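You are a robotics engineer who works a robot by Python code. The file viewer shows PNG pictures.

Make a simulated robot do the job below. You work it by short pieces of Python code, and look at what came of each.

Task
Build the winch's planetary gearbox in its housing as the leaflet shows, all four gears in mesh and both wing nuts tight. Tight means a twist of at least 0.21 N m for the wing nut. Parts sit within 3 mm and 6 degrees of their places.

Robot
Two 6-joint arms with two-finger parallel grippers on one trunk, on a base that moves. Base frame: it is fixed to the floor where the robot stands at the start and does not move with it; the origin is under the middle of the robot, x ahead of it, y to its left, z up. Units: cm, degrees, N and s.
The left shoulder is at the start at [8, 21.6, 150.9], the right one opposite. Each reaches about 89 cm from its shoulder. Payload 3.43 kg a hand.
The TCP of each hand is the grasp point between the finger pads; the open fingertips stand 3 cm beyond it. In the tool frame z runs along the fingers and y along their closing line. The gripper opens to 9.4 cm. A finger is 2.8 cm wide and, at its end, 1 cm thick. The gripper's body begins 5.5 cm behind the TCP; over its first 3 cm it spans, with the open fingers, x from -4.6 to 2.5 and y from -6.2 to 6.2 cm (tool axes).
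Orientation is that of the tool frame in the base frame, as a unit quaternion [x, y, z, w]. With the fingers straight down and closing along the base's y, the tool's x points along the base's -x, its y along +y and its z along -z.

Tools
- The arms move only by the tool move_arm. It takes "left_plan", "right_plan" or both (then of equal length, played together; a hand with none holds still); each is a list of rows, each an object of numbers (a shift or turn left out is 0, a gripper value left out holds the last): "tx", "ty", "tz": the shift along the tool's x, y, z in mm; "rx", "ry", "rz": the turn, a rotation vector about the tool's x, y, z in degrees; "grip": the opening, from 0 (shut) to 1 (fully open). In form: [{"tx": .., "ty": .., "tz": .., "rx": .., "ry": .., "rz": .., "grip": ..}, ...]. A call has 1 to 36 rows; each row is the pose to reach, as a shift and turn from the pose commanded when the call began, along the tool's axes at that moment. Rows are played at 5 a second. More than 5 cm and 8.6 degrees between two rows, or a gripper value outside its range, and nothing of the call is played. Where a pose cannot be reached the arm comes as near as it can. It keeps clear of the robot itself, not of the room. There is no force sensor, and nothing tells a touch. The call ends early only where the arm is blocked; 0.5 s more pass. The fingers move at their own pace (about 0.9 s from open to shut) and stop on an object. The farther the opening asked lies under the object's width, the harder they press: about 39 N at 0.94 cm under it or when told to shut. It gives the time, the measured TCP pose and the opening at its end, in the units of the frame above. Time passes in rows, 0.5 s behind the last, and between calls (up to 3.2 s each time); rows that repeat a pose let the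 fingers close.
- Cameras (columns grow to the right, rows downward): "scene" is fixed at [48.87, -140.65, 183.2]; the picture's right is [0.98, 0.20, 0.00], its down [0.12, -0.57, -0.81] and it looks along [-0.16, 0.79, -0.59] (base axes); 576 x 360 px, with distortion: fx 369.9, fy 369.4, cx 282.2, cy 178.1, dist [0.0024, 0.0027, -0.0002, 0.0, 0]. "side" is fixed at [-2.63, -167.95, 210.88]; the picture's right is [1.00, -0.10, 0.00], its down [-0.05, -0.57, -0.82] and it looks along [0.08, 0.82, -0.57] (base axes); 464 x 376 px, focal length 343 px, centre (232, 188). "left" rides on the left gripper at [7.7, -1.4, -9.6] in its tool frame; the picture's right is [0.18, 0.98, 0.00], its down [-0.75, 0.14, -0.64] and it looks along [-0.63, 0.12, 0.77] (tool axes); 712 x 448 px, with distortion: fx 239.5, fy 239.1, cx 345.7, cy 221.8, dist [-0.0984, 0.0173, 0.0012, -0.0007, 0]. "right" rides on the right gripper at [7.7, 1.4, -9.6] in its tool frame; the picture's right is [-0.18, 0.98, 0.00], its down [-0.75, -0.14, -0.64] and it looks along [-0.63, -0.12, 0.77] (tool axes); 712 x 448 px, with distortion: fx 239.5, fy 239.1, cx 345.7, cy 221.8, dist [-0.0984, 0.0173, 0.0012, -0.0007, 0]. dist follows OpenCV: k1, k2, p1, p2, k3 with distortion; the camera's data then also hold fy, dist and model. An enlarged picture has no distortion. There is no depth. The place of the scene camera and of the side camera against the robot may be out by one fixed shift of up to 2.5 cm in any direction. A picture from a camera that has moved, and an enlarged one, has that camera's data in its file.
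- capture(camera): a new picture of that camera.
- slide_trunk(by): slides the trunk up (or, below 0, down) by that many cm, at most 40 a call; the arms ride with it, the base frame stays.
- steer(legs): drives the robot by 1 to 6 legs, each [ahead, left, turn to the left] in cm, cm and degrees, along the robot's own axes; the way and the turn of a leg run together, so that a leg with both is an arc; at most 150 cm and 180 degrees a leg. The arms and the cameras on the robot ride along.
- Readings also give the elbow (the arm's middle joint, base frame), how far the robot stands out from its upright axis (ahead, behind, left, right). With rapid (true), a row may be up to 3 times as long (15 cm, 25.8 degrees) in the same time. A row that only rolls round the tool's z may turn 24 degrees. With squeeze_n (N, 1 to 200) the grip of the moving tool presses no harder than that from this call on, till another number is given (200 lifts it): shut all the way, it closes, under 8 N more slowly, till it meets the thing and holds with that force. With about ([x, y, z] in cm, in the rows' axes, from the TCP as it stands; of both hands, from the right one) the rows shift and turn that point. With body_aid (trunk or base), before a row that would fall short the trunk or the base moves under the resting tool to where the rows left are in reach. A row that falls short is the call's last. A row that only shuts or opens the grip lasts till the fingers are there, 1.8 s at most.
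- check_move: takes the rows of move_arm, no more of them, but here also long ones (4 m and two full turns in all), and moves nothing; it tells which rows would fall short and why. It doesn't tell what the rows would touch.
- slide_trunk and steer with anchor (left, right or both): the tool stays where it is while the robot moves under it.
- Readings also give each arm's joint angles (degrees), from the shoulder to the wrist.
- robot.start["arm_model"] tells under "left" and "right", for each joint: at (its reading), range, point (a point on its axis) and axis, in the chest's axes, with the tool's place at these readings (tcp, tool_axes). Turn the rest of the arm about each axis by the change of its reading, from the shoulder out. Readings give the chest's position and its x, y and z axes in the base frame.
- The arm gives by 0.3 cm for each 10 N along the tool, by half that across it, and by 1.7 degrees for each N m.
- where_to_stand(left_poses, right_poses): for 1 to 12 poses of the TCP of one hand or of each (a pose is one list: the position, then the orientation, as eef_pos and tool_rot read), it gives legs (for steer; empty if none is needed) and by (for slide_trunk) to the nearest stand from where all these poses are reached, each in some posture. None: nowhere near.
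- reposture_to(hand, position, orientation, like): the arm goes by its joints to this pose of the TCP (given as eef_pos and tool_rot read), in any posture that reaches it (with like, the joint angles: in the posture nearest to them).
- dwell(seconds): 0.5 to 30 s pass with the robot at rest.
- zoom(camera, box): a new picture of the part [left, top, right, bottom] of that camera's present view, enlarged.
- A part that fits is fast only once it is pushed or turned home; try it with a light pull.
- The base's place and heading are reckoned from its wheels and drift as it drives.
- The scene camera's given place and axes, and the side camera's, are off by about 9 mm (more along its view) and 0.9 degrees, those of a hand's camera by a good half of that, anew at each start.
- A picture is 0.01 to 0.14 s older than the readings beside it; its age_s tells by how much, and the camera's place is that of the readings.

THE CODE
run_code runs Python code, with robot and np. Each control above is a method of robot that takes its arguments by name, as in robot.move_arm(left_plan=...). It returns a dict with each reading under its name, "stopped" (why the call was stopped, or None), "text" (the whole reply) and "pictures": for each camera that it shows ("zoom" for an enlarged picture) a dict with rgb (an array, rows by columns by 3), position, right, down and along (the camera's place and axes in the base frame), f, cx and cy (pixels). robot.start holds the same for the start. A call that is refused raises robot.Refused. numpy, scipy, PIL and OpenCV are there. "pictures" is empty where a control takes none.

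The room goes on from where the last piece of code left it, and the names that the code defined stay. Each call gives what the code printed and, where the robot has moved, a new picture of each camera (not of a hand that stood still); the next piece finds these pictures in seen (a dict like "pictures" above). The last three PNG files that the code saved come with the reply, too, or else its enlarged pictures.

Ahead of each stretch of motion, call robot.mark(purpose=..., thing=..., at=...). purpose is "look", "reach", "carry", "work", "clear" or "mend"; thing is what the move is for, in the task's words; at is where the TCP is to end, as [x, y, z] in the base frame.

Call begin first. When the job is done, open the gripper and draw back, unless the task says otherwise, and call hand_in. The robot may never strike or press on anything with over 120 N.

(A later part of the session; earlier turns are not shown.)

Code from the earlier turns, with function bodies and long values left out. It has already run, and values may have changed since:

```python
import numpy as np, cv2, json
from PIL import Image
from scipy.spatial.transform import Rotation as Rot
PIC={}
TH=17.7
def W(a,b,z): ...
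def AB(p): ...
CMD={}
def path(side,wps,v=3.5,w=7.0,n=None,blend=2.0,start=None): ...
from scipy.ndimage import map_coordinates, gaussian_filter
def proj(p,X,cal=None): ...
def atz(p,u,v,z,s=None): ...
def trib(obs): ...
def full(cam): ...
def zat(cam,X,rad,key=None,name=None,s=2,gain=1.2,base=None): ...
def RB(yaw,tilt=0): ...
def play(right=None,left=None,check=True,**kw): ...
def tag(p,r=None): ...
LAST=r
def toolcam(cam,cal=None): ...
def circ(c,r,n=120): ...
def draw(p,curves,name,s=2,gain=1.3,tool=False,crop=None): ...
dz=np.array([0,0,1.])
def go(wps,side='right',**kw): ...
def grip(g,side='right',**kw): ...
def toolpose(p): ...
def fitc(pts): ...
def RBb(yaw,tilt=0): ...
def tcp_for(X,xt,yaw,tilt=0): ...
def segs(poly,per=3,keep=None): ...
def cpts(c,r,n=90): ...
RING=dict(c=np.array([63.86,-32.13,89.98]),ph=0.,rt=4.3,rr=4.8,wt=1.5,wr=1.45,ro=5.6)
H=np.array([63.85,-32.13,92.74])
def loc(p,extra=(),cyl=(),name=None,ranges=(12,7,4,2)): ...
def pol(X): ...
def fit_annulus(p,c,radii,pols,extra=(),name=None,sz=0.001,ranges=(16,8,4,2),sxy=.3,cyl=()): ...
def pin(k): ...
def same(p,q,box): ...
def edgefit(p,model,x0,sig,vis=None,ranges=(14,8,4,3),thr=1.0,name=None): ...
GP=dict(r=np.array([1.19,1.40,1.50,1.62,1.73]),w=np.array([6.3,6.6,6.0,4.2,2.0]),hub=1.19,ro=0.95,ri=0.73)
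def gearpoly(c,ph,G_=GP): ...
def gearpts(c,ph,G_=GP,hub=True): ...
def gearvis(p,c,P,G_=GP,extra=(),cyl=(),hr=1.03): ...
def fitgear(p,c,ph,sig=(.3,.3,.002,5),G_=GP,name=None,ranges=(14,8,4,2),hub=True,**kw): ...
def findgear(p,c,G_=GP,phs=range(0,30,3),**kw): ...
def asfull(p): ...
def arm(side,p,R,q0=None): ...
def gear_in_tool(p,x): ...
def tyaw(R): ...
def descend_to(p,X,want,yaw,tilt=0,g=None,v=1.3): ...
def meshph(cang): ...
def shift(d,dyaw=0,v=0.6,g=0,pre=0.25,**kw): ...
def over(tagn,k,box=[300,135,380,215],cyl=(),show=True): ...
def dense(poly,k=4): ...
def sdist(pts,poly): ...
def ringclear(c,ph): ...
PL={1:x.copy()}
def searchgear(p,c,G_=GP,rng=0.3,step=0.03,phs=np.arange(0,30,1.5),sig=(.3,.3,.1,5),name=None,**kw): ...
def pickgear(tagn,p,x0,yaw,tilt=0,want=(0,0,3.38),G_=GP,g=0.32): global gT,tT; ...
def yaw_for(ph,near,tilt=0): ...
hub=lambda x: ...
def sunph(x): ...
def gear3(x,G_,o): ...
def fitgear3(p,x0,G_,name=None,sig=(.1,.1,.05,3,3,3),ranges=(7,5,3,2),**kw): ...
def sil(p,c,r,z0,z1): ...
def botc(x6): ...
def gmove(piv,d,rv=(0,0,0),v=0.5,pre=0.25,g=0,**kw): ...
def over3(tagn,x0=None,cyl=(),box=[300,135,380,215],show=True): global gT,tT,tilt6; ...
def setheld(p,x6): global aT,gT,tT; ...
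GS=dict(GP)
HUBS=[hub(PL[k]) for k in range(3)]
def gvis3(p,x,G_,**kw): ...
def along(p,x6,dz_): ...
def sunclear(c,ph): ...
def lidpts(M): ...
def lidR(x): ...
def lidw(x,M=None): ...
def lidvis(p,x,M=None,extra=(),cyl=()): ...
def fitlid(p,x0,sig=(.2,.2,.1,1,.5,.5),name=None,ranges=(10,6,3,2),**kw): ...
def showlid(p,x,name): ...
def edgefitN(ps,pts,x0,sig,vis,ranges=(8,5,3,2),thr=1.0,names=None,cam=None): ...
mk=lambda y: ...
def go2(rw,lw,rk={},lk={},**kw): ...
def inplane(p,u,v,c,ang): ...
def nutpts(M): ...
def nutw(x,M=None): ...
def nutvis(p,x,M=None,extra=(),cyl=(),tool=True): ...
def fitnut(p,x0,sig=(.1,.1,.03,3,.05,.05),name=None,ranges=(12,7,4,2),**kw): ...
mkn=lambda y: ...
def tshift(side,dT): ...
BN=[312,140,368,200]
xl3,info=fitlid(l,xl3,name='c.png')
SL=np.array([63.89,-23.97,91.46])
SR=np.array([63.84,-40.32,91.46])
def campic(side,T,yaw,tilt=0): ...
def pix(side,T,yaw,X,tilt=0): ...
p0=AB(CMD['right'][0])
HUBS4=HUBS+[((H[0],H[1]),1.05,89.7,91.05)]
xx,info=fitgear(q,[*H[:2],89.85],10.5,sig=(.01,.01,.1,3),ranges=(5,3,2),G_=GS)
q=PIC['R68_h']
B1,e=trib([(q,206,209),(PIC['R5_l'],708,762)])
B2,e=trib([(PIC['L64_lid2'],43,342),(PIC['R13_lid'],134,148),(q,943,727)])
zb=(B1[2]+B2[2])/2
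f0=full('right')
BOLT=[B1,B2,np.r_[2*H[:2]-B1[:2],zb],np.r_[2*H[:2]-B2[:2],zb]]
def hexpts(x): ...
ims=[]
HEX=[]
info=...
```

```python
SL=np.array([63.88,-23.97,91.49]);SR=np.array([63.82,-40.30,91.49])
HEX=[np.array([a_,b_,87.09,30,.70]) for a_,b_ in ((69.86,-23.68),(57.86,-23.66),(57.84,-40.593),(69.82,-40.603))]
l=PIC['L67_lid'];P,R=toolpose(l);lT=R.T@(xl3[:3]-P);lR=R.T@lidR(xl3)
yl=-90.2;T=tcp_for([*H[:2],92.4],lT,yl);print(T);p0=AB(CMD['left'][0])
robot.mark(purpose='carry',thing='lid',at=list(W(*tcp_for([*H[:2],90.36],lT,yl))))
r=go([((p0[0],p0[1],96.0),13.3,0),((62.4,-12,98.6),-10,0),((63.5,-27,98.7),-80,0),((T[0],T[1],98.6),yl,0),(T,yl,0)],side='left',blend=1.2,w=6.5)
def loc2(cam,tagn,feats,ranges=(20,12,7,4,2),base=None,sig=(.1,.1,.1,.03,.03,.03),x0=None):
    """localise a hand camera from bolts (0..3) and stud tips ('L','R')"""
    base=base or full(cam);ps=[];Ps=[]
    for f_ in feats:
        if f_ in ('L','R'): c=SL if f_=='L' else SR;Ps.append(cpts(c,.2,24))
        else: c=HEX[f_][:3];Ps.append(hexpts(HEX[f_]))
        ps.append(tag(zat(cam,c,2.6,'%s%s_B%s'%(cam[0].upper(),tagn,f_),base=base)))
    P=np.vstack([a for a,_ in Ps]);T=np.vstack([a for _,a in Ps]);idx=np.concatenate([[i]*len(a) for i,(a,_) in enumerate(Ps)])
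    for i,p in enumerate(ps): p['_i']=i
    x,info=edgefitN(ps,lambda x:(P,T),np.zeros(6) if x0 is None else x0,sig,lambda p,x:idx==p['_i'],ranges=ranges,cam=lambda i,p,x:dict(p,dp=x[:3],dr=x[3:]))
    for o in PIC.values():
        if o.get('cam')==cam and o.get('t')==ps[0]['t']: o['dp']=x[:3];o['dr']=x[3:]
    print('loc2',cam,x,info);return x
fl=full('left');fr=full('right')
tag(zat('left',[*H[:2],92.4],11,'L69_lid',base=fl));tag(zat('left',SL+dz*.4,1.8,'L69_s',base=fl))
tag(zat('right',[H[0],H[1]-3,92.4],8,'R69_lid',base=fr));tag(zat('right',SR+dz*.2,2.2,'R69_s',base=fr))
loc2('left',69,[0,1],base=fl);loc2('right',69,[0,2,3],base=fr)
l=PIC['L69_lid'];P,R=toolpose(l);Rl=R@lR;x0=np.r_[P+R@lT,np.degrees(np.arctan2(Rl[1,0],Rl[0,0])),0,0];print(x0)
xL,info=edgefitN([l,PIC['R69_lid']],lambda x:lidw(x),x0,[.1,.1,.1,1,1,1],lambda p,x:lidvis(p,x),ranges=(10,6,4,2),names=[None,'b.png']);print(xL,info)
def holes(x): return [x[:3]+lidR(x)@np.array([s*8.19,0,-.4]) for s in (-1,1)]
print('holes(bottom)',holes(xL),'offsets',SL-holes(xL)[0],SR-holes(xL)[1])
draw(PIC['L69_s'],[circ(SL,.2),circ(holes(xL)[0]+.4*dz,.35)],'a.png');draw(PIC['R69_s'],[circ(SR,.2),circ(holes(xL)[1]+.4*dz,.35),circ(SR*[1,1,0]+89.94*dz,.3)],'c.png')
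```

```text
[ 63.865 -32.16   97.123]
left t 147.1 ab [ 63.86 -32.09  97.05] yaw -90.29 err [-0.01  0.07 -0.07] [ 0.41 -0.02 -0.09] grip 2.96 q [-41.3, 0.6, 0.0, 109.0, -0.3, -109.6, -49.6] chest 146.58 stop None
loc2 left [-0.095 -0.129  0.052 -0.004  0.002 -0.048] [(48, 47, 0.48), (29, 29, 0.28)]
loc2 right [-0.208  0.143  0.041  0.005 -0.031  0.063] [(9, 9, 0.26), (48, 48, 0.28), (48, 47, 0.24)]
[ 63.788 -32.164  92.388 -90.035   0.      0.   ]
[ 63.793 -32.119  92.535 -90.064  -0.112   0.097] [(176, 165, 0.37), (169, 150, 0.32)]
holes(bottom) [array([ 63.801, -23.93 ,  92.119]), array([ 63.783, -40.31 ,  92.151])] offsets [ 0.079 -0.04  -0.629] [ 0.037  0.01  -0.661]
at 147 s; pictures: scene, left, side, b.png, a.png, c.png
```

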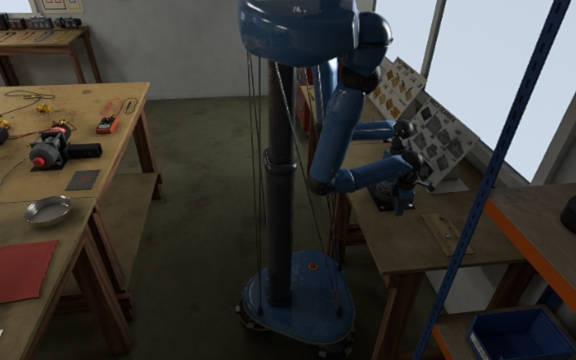

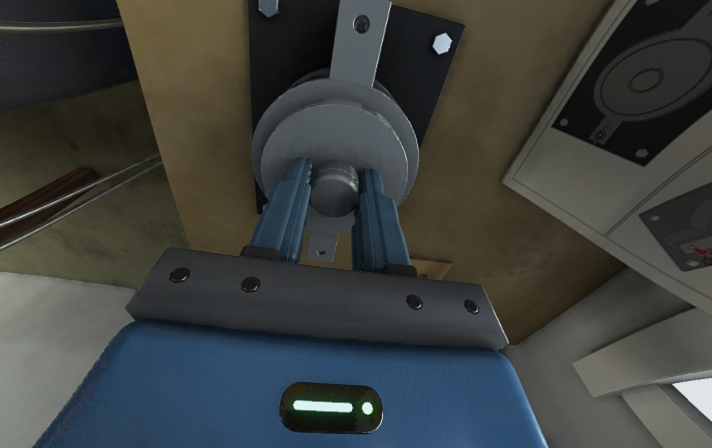

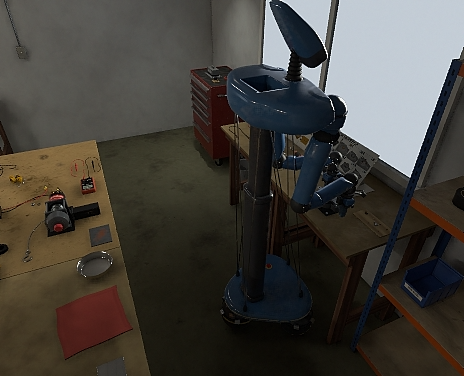

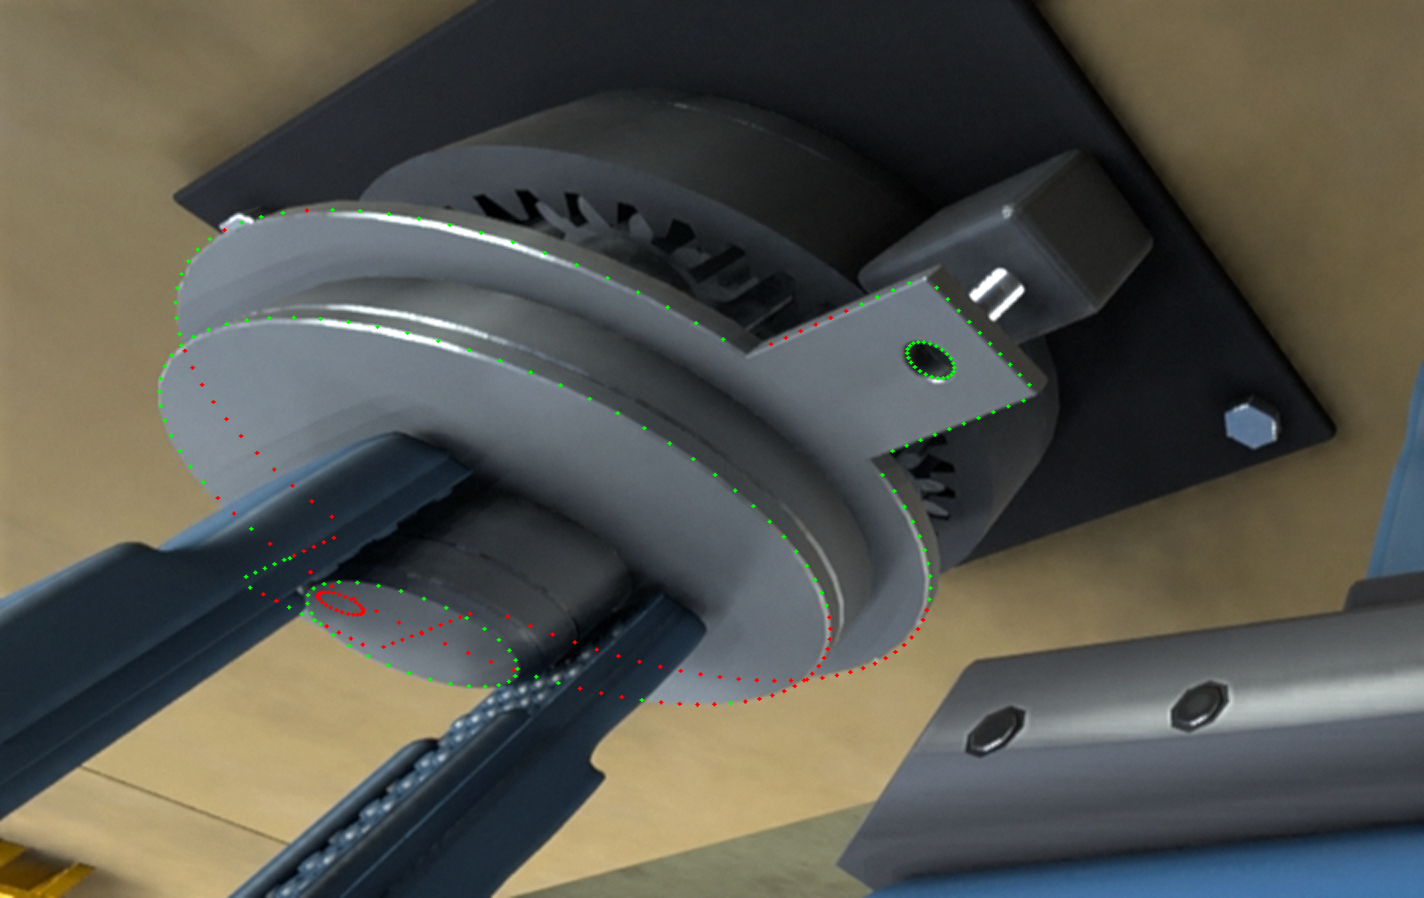

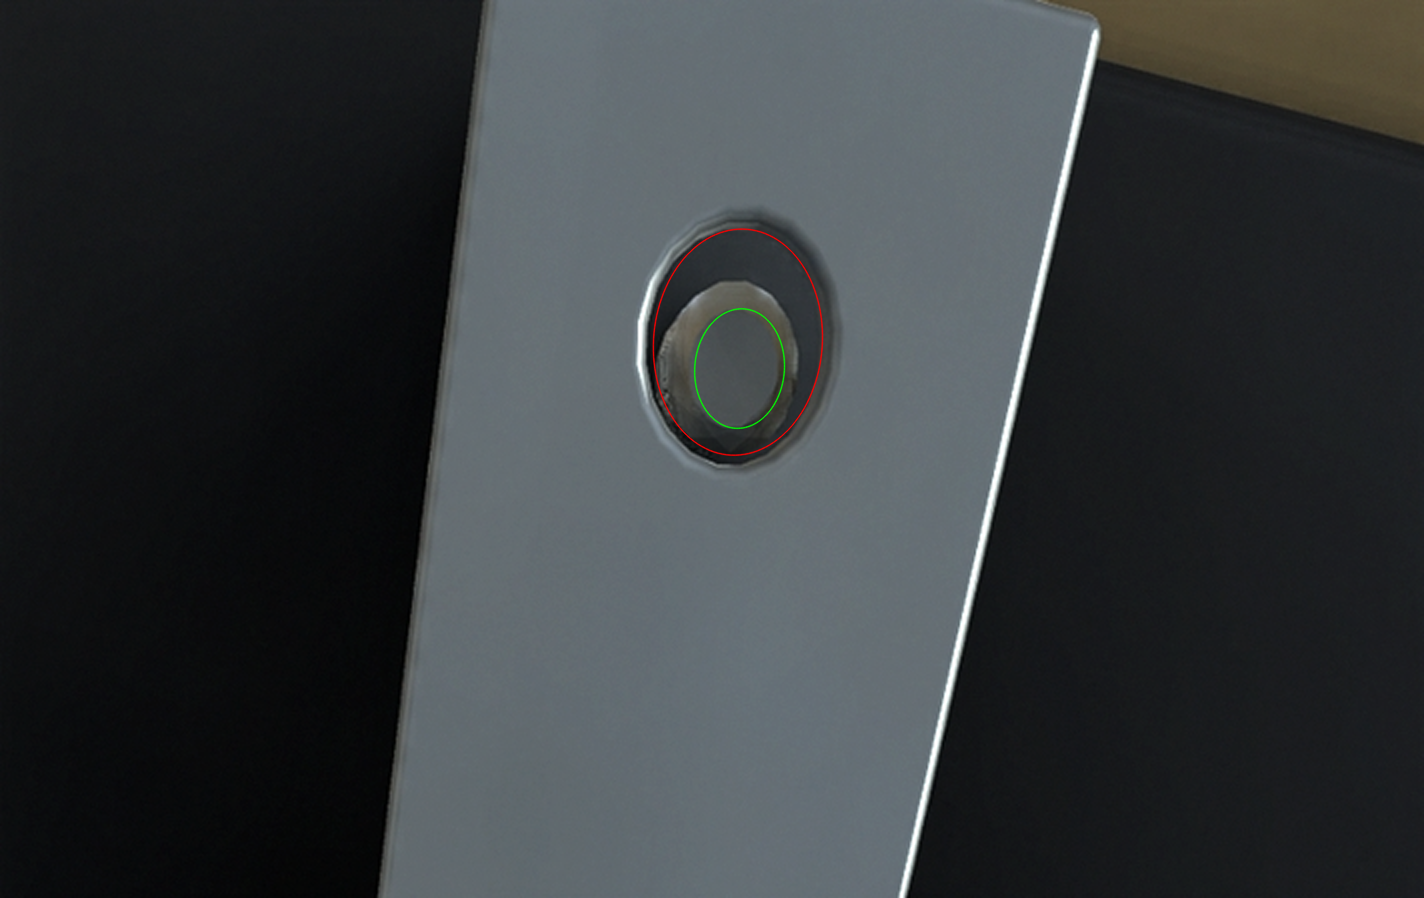

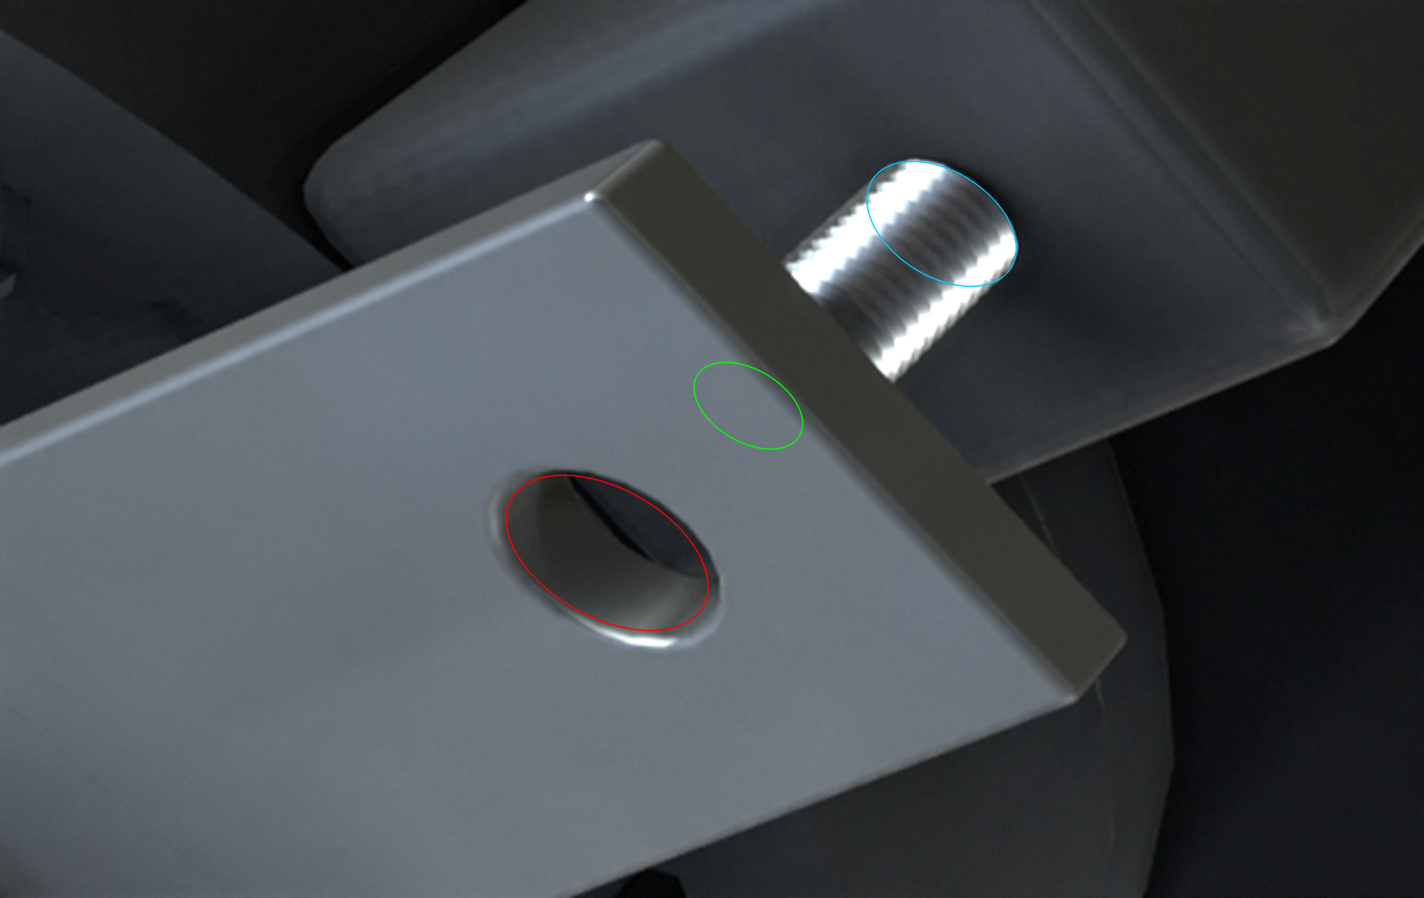

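```python
def gmove(piv,d,rv=(0,0,0),v=0.5,pre=0.25,g=0,side='right',**kw):
    p0,R0=CMD[side];p0=AB(p0);d=np.array(d,float);Rr=Rot.from_rotvec(np.radians(rv)).as_matrix()
    Rw=Rot.from_euler('z',TH,degrees=True).as_matrix();R1=Rw@Rr@Rw.T@R0;p1=piv+Rr@(p0-piv)
    return play(**{side:path(side,[(W(*(p1+d*[1,1,pre])),R1,g),(W(*(p1+d)),R1,g)],v=v,w=2,blend=0.2)},**kw)
def lidlook(tagn,x0,show=True):
    fl=full('left');fr=full('right')
    tag(zat('left',x0[:3],11,'L%s_lid'%tagn,base=fl));tag(zat('left',SL-dz*.3,1.8,'L%s_s'%tagn,base=fl))
    tag(zat('right',x0[:3]-[0,3,0],8,'R%s_lid'%tagn,base=fr));tag(zat('right',SR-dz*.6,2.2,'R%s_s'%tagn,base=fr))
    loc2('left',tagn,[0,1],base=fl);loc2('right',tagn,[2,3],base=fr)
    x,info=edgefitN([PIC['L%s_lid'%tagn],PIC['R%s_lid'%tagn]],lambda x:lidw(x),x0,[.1,.1,.15,1,1,1],lambda p,x:lidvis(p,x),ranges=(12,7,4,2),names=[None,'b.png' if show else None]);print('lid',x,info)
    print('offsets',SL-holes(x)[0],SR-holes(x)[1])
    if show: draw(PIC['L%s_s'%tagn],[circ(SL,.2),circ(holes(x)[0]+.4*dz,.375)],'a.png');draw(PIC['R%s_s'%tagn],[circ(SR,.2),circ(holes(x)[1]+.4*dz,.375)],'c.png')
    return x
gmove(xL[:3],[0.035,-0.03,-1.05],rv=(0,0,-0.12),side='left',pre=0.2,v=0.45)
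xL=lidlook(70,xL+[.04,-.03,-1.05,-.1,0,0])
```

```text
left t 148.2 ab [ 63.87 -32.27  95.98] yaw -90.29 err [-0.03 -0.08 -0.09] [ 0.41 -0.02  0.03] grip 2.96 q [-41.3, 0.4, 0.0, 107.1, -0.3, -107.6, -49.6] chest 146.57 stop None
loc2 left [-0.122 -0.157  0.104 -0.005  0.003 -0.044] [(48, 47, 0.28), (28, 28, 0.26)]
loc2 right [-0.213  0.132  0.034  0.    -0.033  0.054] [(48, 47, 0.31), (48, 47, 0.23)]
lid [ 63.882 -32.198  91.445 -90.05    0.202   0.199] [(175, 157, 0.28), (191, 171, 0.34)]
offsets [-0.008  0.037  0.416] [-0.054  0.087  0.474]
at 148 s; pictures: scene, left, side, b.png, a.png, c.png
```

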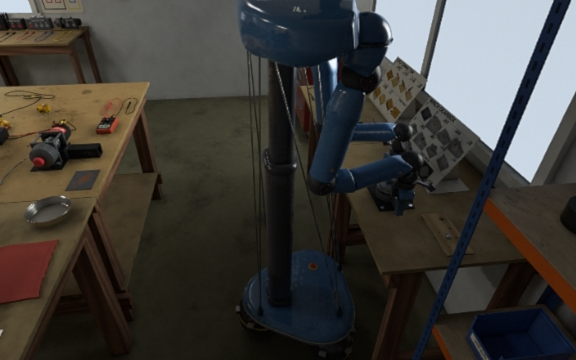

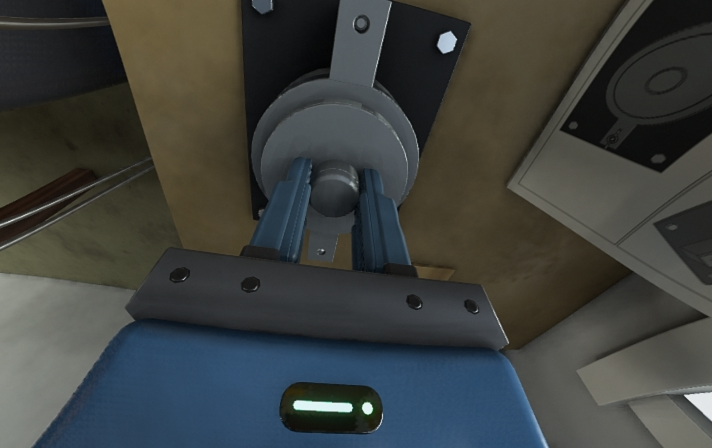

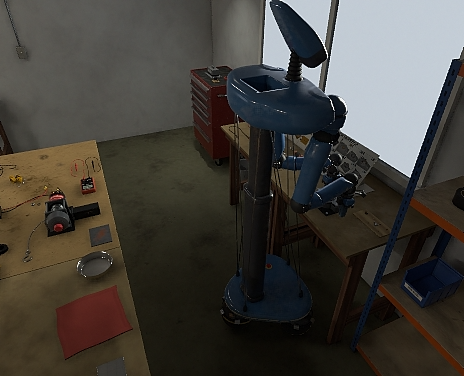

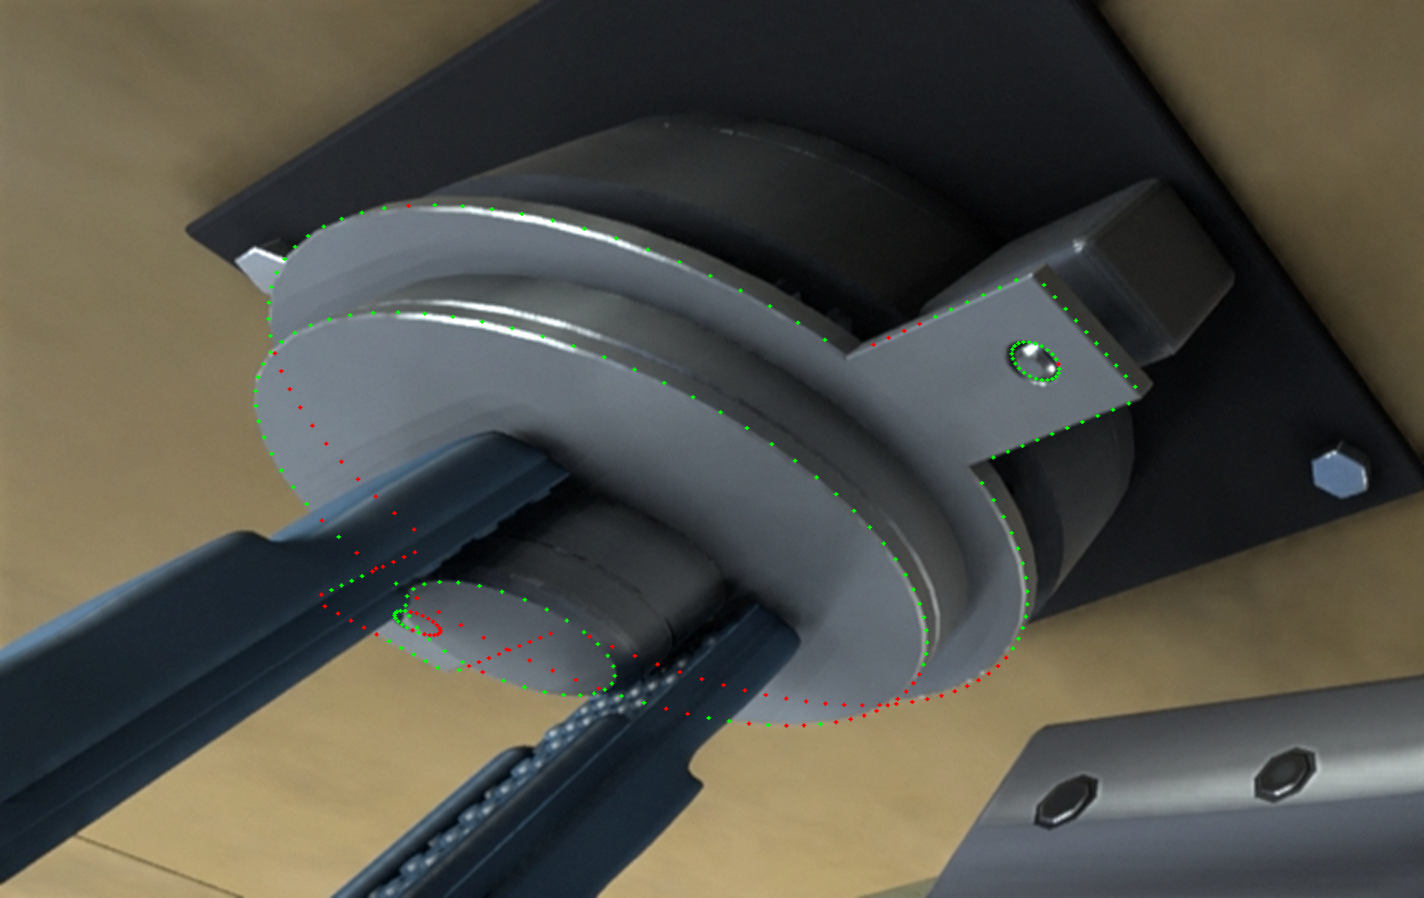

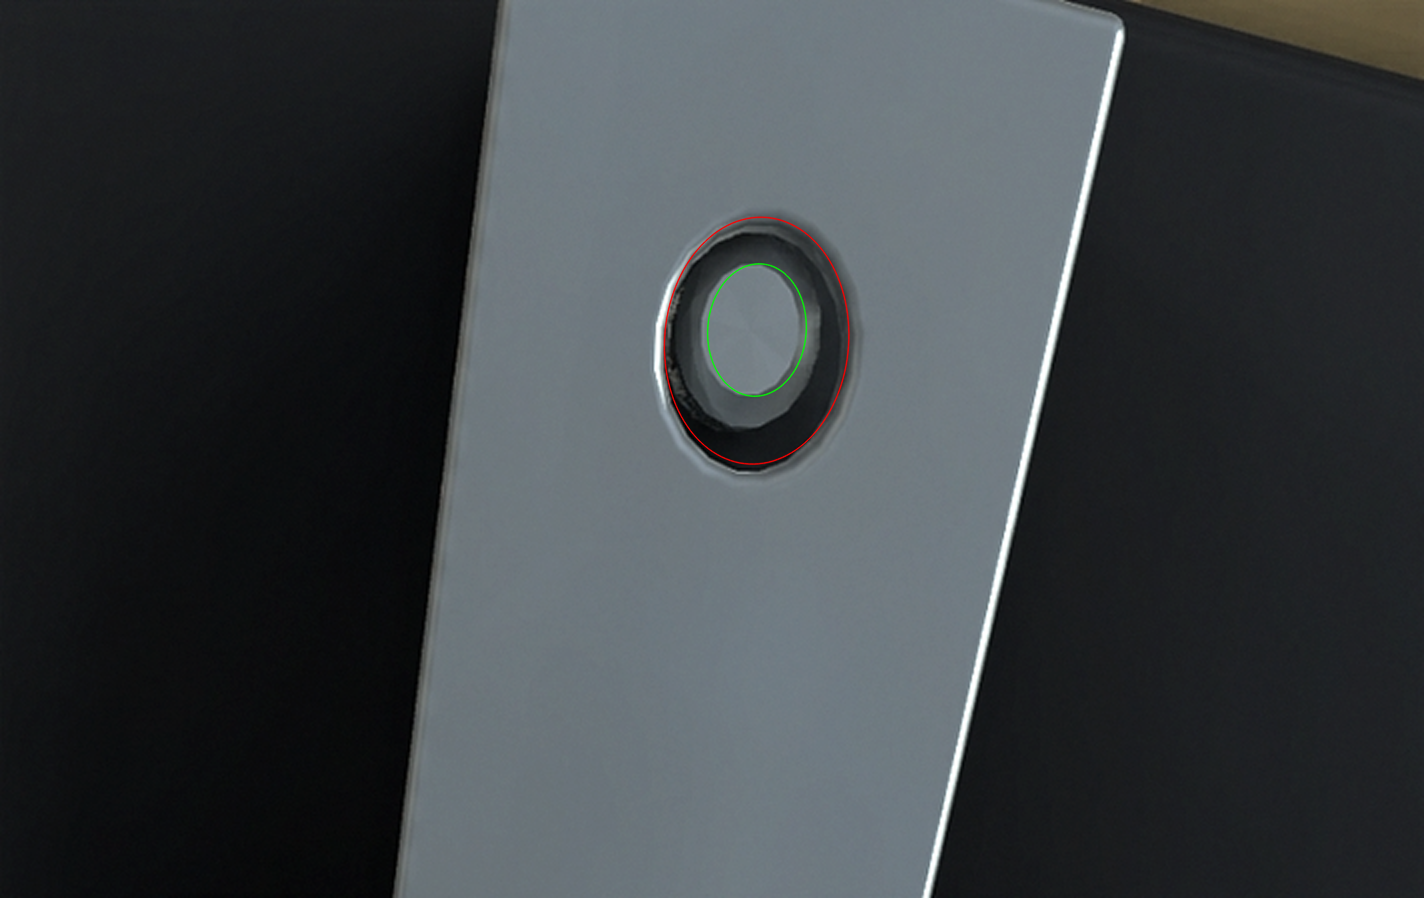

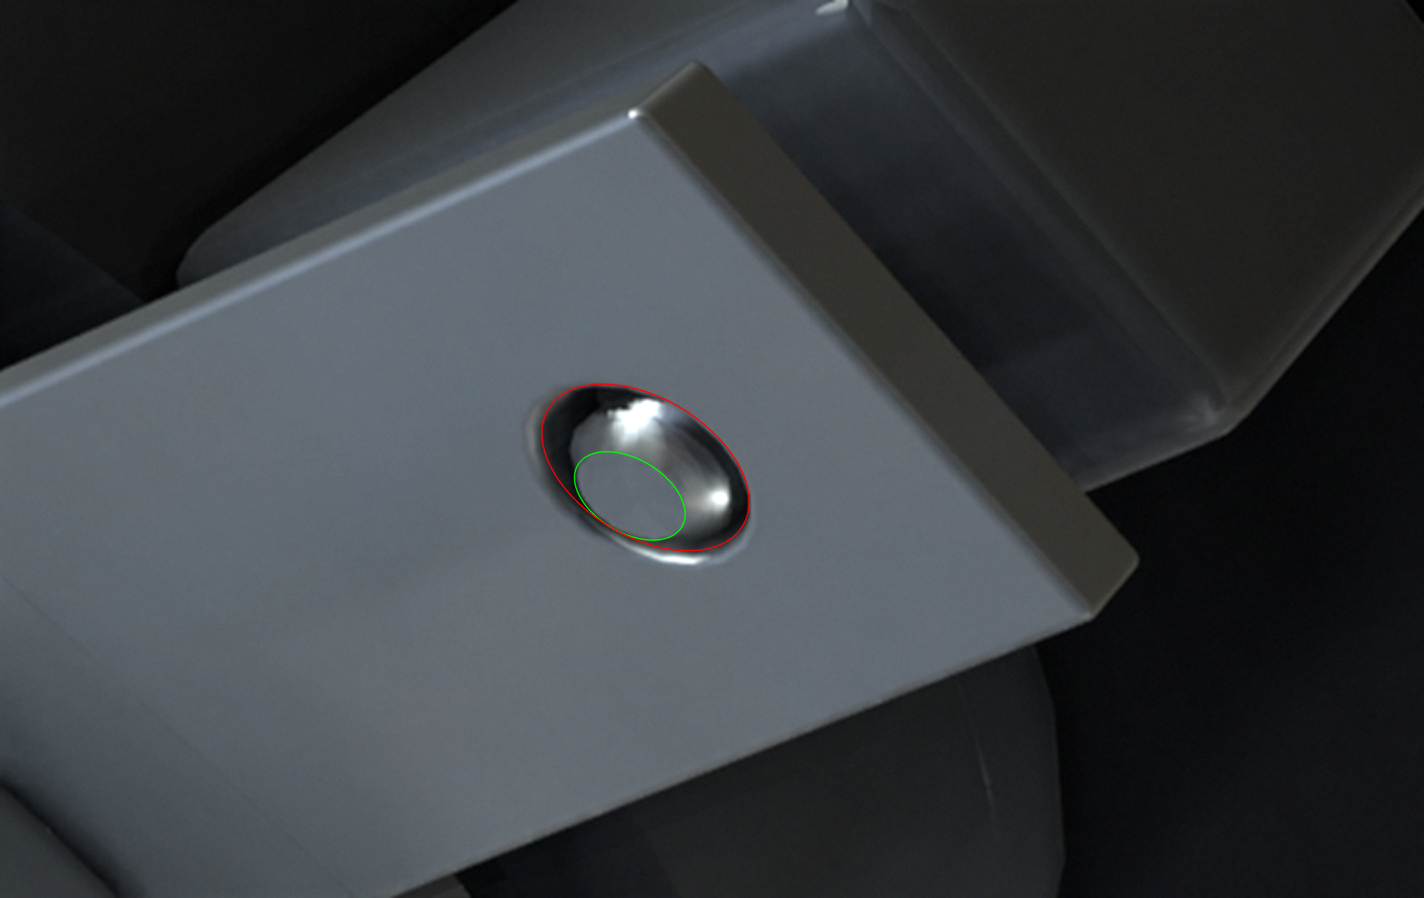

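```python
gmove(xL[:3],[-0.01,0.025,-1.15],side='left',pre=0.3,v=0.45)
xL=lidlook(71,xL+[-.02,.04,-1.09,0,0,0])
```

```text
left t 149.3 ab [ 63.85 -32.25  94.98] yaw -90.29 err [-0.04 -0.08  0.06] [ 0.41 -0.02  0.03] grip 2.96 q [-41.3, 0.0, 0.0, 105.7, -0.3, -105.8, -49.5] chest 146.58 stop None
loc2 left [-0.139 -0.215  0.163 -0.006  0.003 -0.021] [(48, 44, 0.25), (27, 26, 0.25)]
loc2 right [-0.201  0.133  0.034  0.    -0.033  0.054] [(48, 48, 0.31), (48, 46, 0.25)]
lid [ 63.822 -32.168  90.432 -90.036  -0.075   0.042] [(174, 167, 0.32), (210, 173, 0.38)]
offsets [0.053 0.009 1.469] [0.003 0.059 1.447]
at 149 s; pictures: scene, left, side, b.png, a.png, c.png
```

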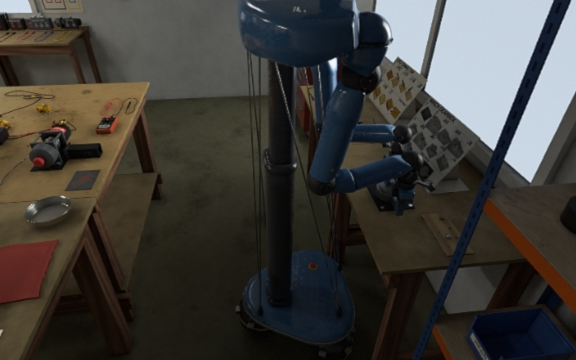

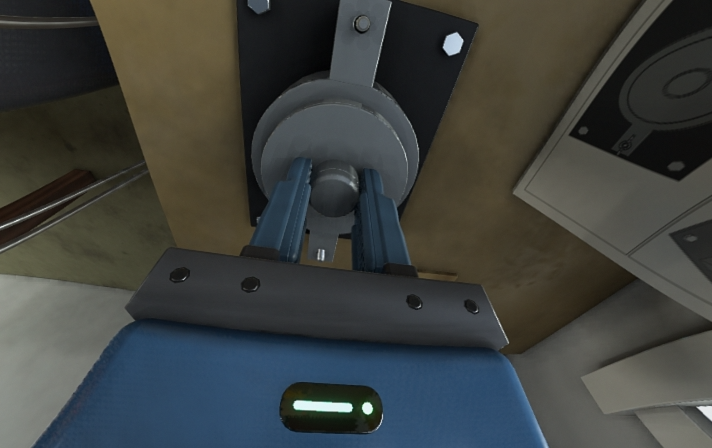

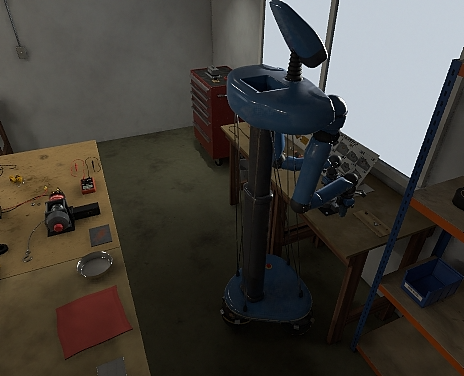

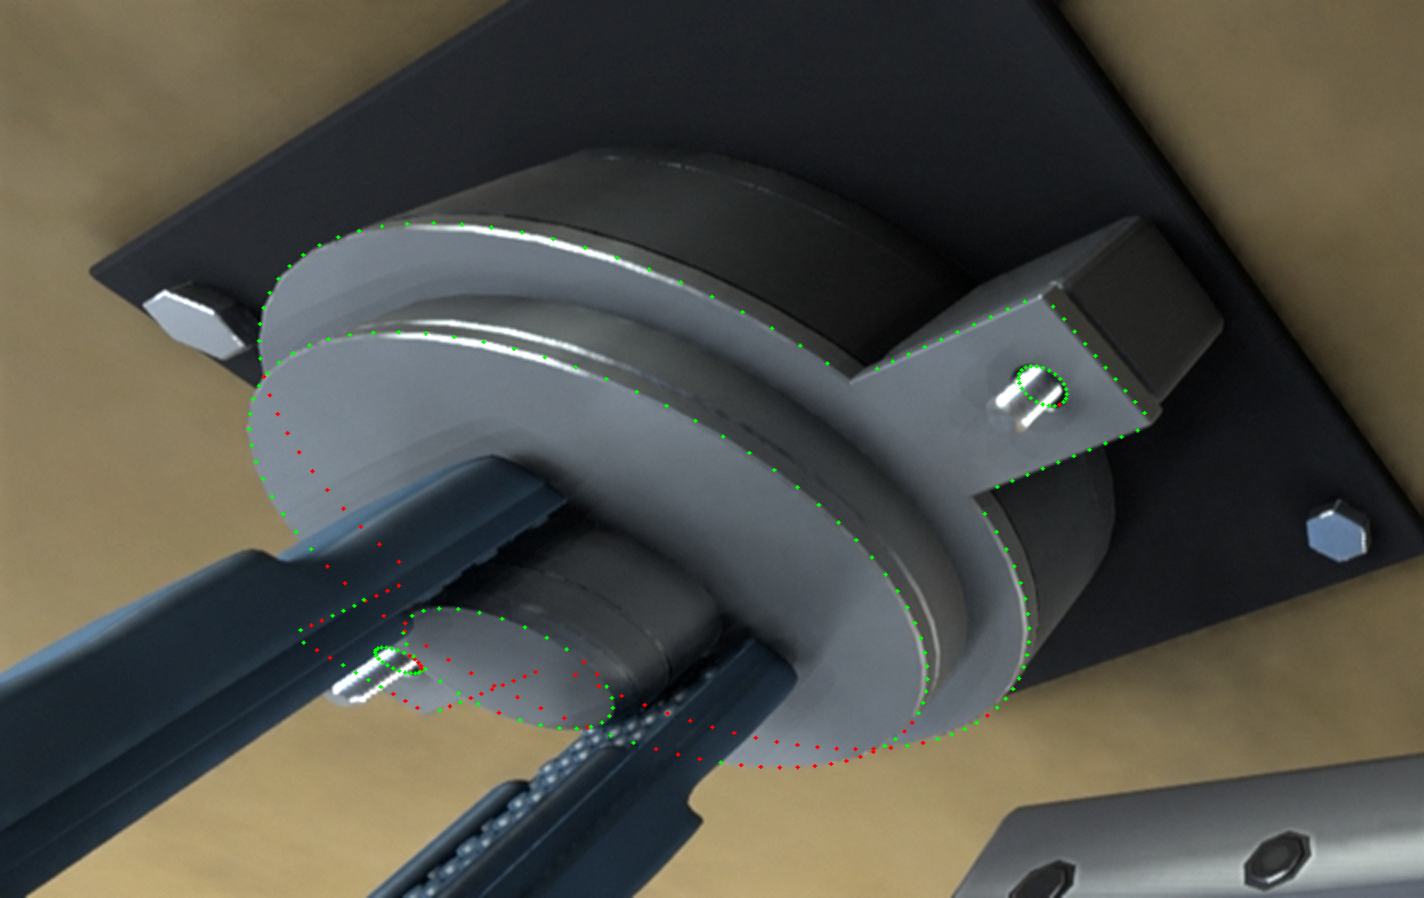

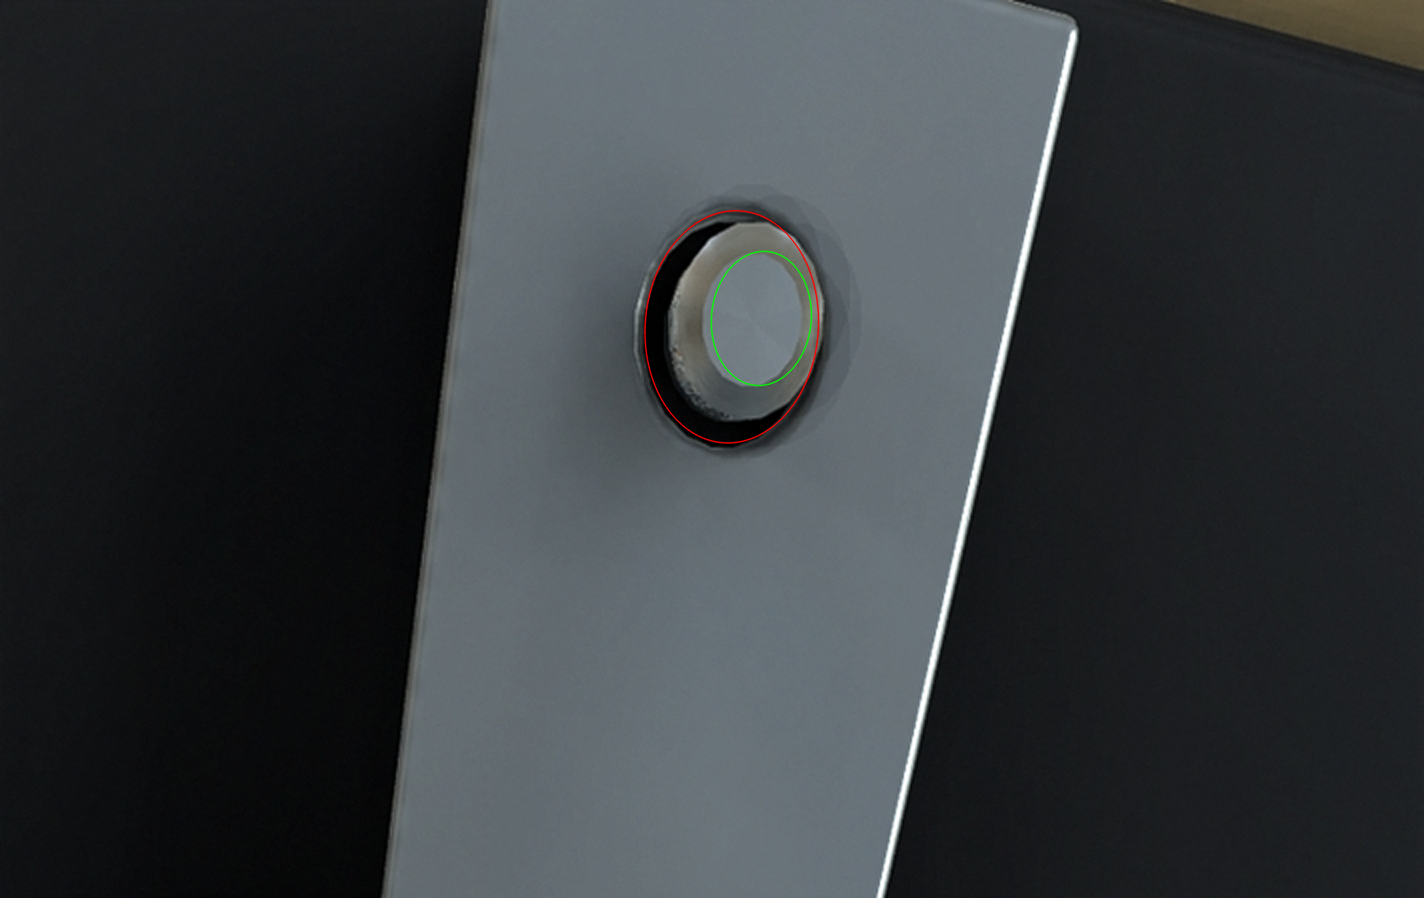

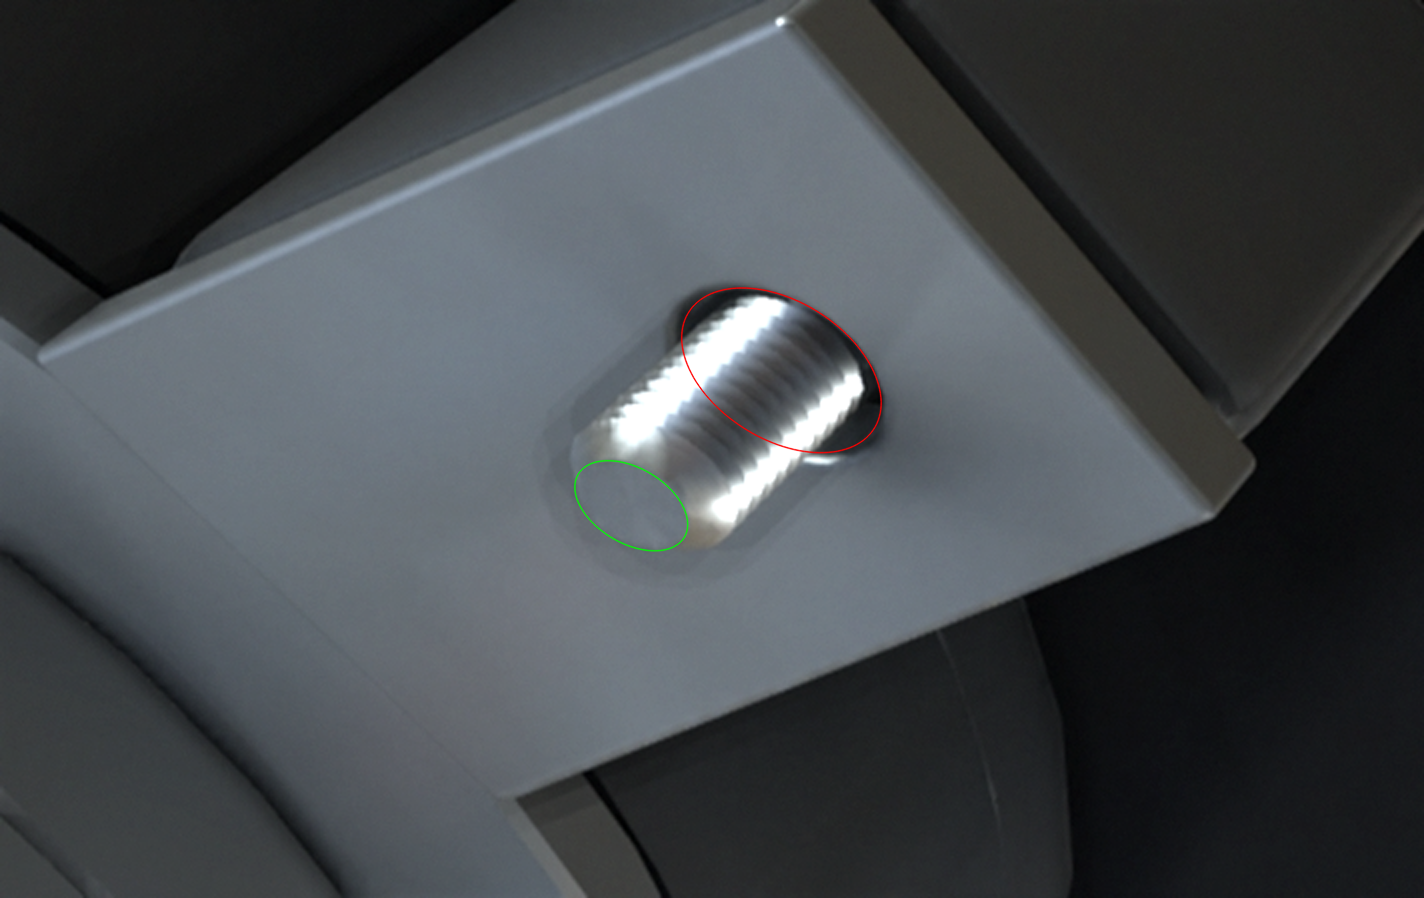

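```python
for T,yw in [((56,-3,94),-15),((56,-3,94),-25),((54,-4,94),-15),((54,-4,94),-25),((53,-5,95),-20),((55,-3,96),-20)]:
    q,e,pts=arm('left',T,RB(yw));print(T,yw,q.round(),round(e,2),pix('left',T,yw,[SR,SL,HEX[1][:3],HEX[2][:3],HEX[0][:3]]).tolist(),pts[3].round(),round(np.linalg.norm(np.array(T[:2])-SL[:2]),1))
for S_ in (SR,SL):
    q,e,pts=arm('right',[*S_[:2],95.7],RB(90));print(q.round(1),[x_.round(1) for x_ in pts])
print(LAST["right joints allow a turn about the tool's z of"],LAST['right_joint angles'])
```

```text
(56, -3, 94) -15 [  18.  -25.    0.  125.   -0. -100.  -33.] 0.0 [[-15.0, 281.0], [123.0, 277.0], [115.0, 197.0], [-32.0, 209.0], [180.0, 278.0]] [ 26. -13. 112.] 22.4
(56, -3, 94) -25 [  18.  -25.    0.  125.   -0. -100.  -43.] 0.0 [[59.0, 311.0], [159.0, 298.0], [143.0, 226.0], [41.0, 252.0], [212.0, 293.0]] [ 26. -13. 112.] 22.4
(54, -4, 94) -15 [ 17. -29.   0. 128.  -0. -99. -32.] 0.0 [[16.0, 291.0], [144.0, 289.0], [137.0, 213.0], [1.0, 223.0], [195.0, 287.0]] [ 23. -13. 113.] 22.3
(54, -4, 94) -25 [ 17. -29.   0. 128.  -0. -99. -42.] 0.0 [[80.0, 318.0], [180.0, 307.0], [164.0, 238.0], [62.0, 261.0], [227.0, 301.0]] [ 23. -13. 113.] 22.3
(53, -5, 95) -20 [  14.  -31.    0.  131.   -0. -100.  -35.] 0.0 [[71.0, 302.0], [181.0, 295.0], [170.0, 226.0], [57.0, 243.0], [225.0, 292.0]] [ 22. -13. 114.] 21.9
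(55, -3, 96) -20 [  19.  -26.    0.  130.   -0. -104.  -39.] 0.0 [[51.0, 287.0], [158.0, 277.0], [148.0, 208.0], [37.0, 227.0], [207.0, 278.0]] [ 25. -13. 113.] 22.8
[ -24.1   -9.6    0.   116.7    0.  -107.1  -65.4] [array([ 37.4, -52.4, 157. ]), array([ 37.4, -52.4, 146.8]), array([ 35.8, -53.1, 136.1]), array([ 35.2, -53.4, 110.4]), array([ 45.1, -48.9, 109.9]), array([ 63.8, -40.3, 116.2]), array([ 63.8, -40.3, 109.2])]
[ -46.6    5.7    0.   100.2    0.  -105.9  -42.9] [array([ 37.4, -52.4, 157. ]), array([ 37.4, -52.4, 146.8]), array([ 38.2, -51.6, 136. ]), array([ 42.4, -47.1, 111.1]), array([ 49.7, -39.2, 110.3]), array([ 63.9, -24. , 116.2]), array([ 63.9, -24. , 109.2])]
Traceback (most recent call last):
  File "code109", line 5, in <module>
    print(LAST["right joints allow a turn about the tool's z of"],LAST['right_joint angles'])
          ~~~~^^^^^^^^^^^^^^^^^^^^^^^^^^^^^^^^^^^^^^^^^^^^^^^^^^^
KeyError: "right joints allow a turn about the tool's z of"
at 149 s; pictures: none, as the robot has not moved
```

```python
p0=AB(CMD['left'][0])
robot.mark(purpose='clear',thing='lid',at=list(W(58,-14,98.5)))
grip(0.42,'left')
r=go([((p0[0],p0[1],98.5),-90.3,0.42),((62,-24,98.6),-60,0.42),((58,-14,98.5),0,0.42)],side='left',w=7.5)
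fr=full('right');tag(zat('right',[H[0],H[1]-3,90.4],8,'R72_lid',base=fr));tag(zat('right',SR-dz*.6,2.2,'R72_s','c.png',base=fr));loc2('right',72,[0,2,3],base=fr)
x_,info=fitlid(PIC['R72_lid'],xL,sig=(.03,.03,.1,.3,.3,.3),ranges=(6,4,2));print('lid',x_,info);xLid=x_
nT=np.array([-0.05,0,3.16]);yn=187;T=tcp_for([*SR[:2],91.85+1.0],nT,yn);print(T)
robot.mark(purpose='carry',thing='first wing nut',at=list(W(T[0],T[1],95.4)))
r=go([((61.8,-45.5,96.7),178,0),((T[0],T[1],96.7),yn,0),(T,yn,0)],v=2.5,blend=1.0)
fl=full('left');fr=full('right')
tag(zat('left',SR+dz*.6,2.6,'L73_s','a.png',base=fl,gain=1.4));tag(zat('right',SR+dz*.6,2.6,'R73_s','b.png',base=fr,gain=1.4))
print(LAST["right joints allow a turn about the tool's z of"])
```

```text
left t 150.1 ab [ 63.85 -32.26  94.77] yaw -90.29 err [-0.04 -0.1  -0.15] [ 0.41 -0.02  0.03] grip 3.92 q [-41.3, 0.0, 0.0, 105.4, -0.3, -105.6, -49.5] chest 146.57 stop None
left t 154.2 ab [ 58.06 -14.07  98.51] yaw 0.02 err [ 0.06 -0.07  0.01] [-0.02  0.11  0.02] grip 3.92 q [-13.5, -21.2, 0.0, 131.4, 0.0, -110.3, 13.0] chest 146.57 stop None
loc2 right [-0.242  0.173  0.006 -0.072  0.016 -0.036] [(47, 39, 0.61), (48, 47, 0.31), (30, 21, 0.75)]
lid [ 63.83  -32.139  90.341 -90.214  -0.049   0.211] {'n': 218, 'inl': 193, 'med': 0.49}
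[ 63.87  -40.294  96.01 ]
right t 155.9 ab [ 63.96 -40.13  95.96] yaw -172.99 err [ 0.09  0.16 -0.05] [0.22 0.05 0.01] grip 0.19 q [-23.9, -9.5, 0.0, 117.3, 0.1, -107.7, -162.6] chest 146.58 stop None
[330.0, -10.0]
at 156 s; pictures: scene, right, left, side, c.png, a.png, b.png
```

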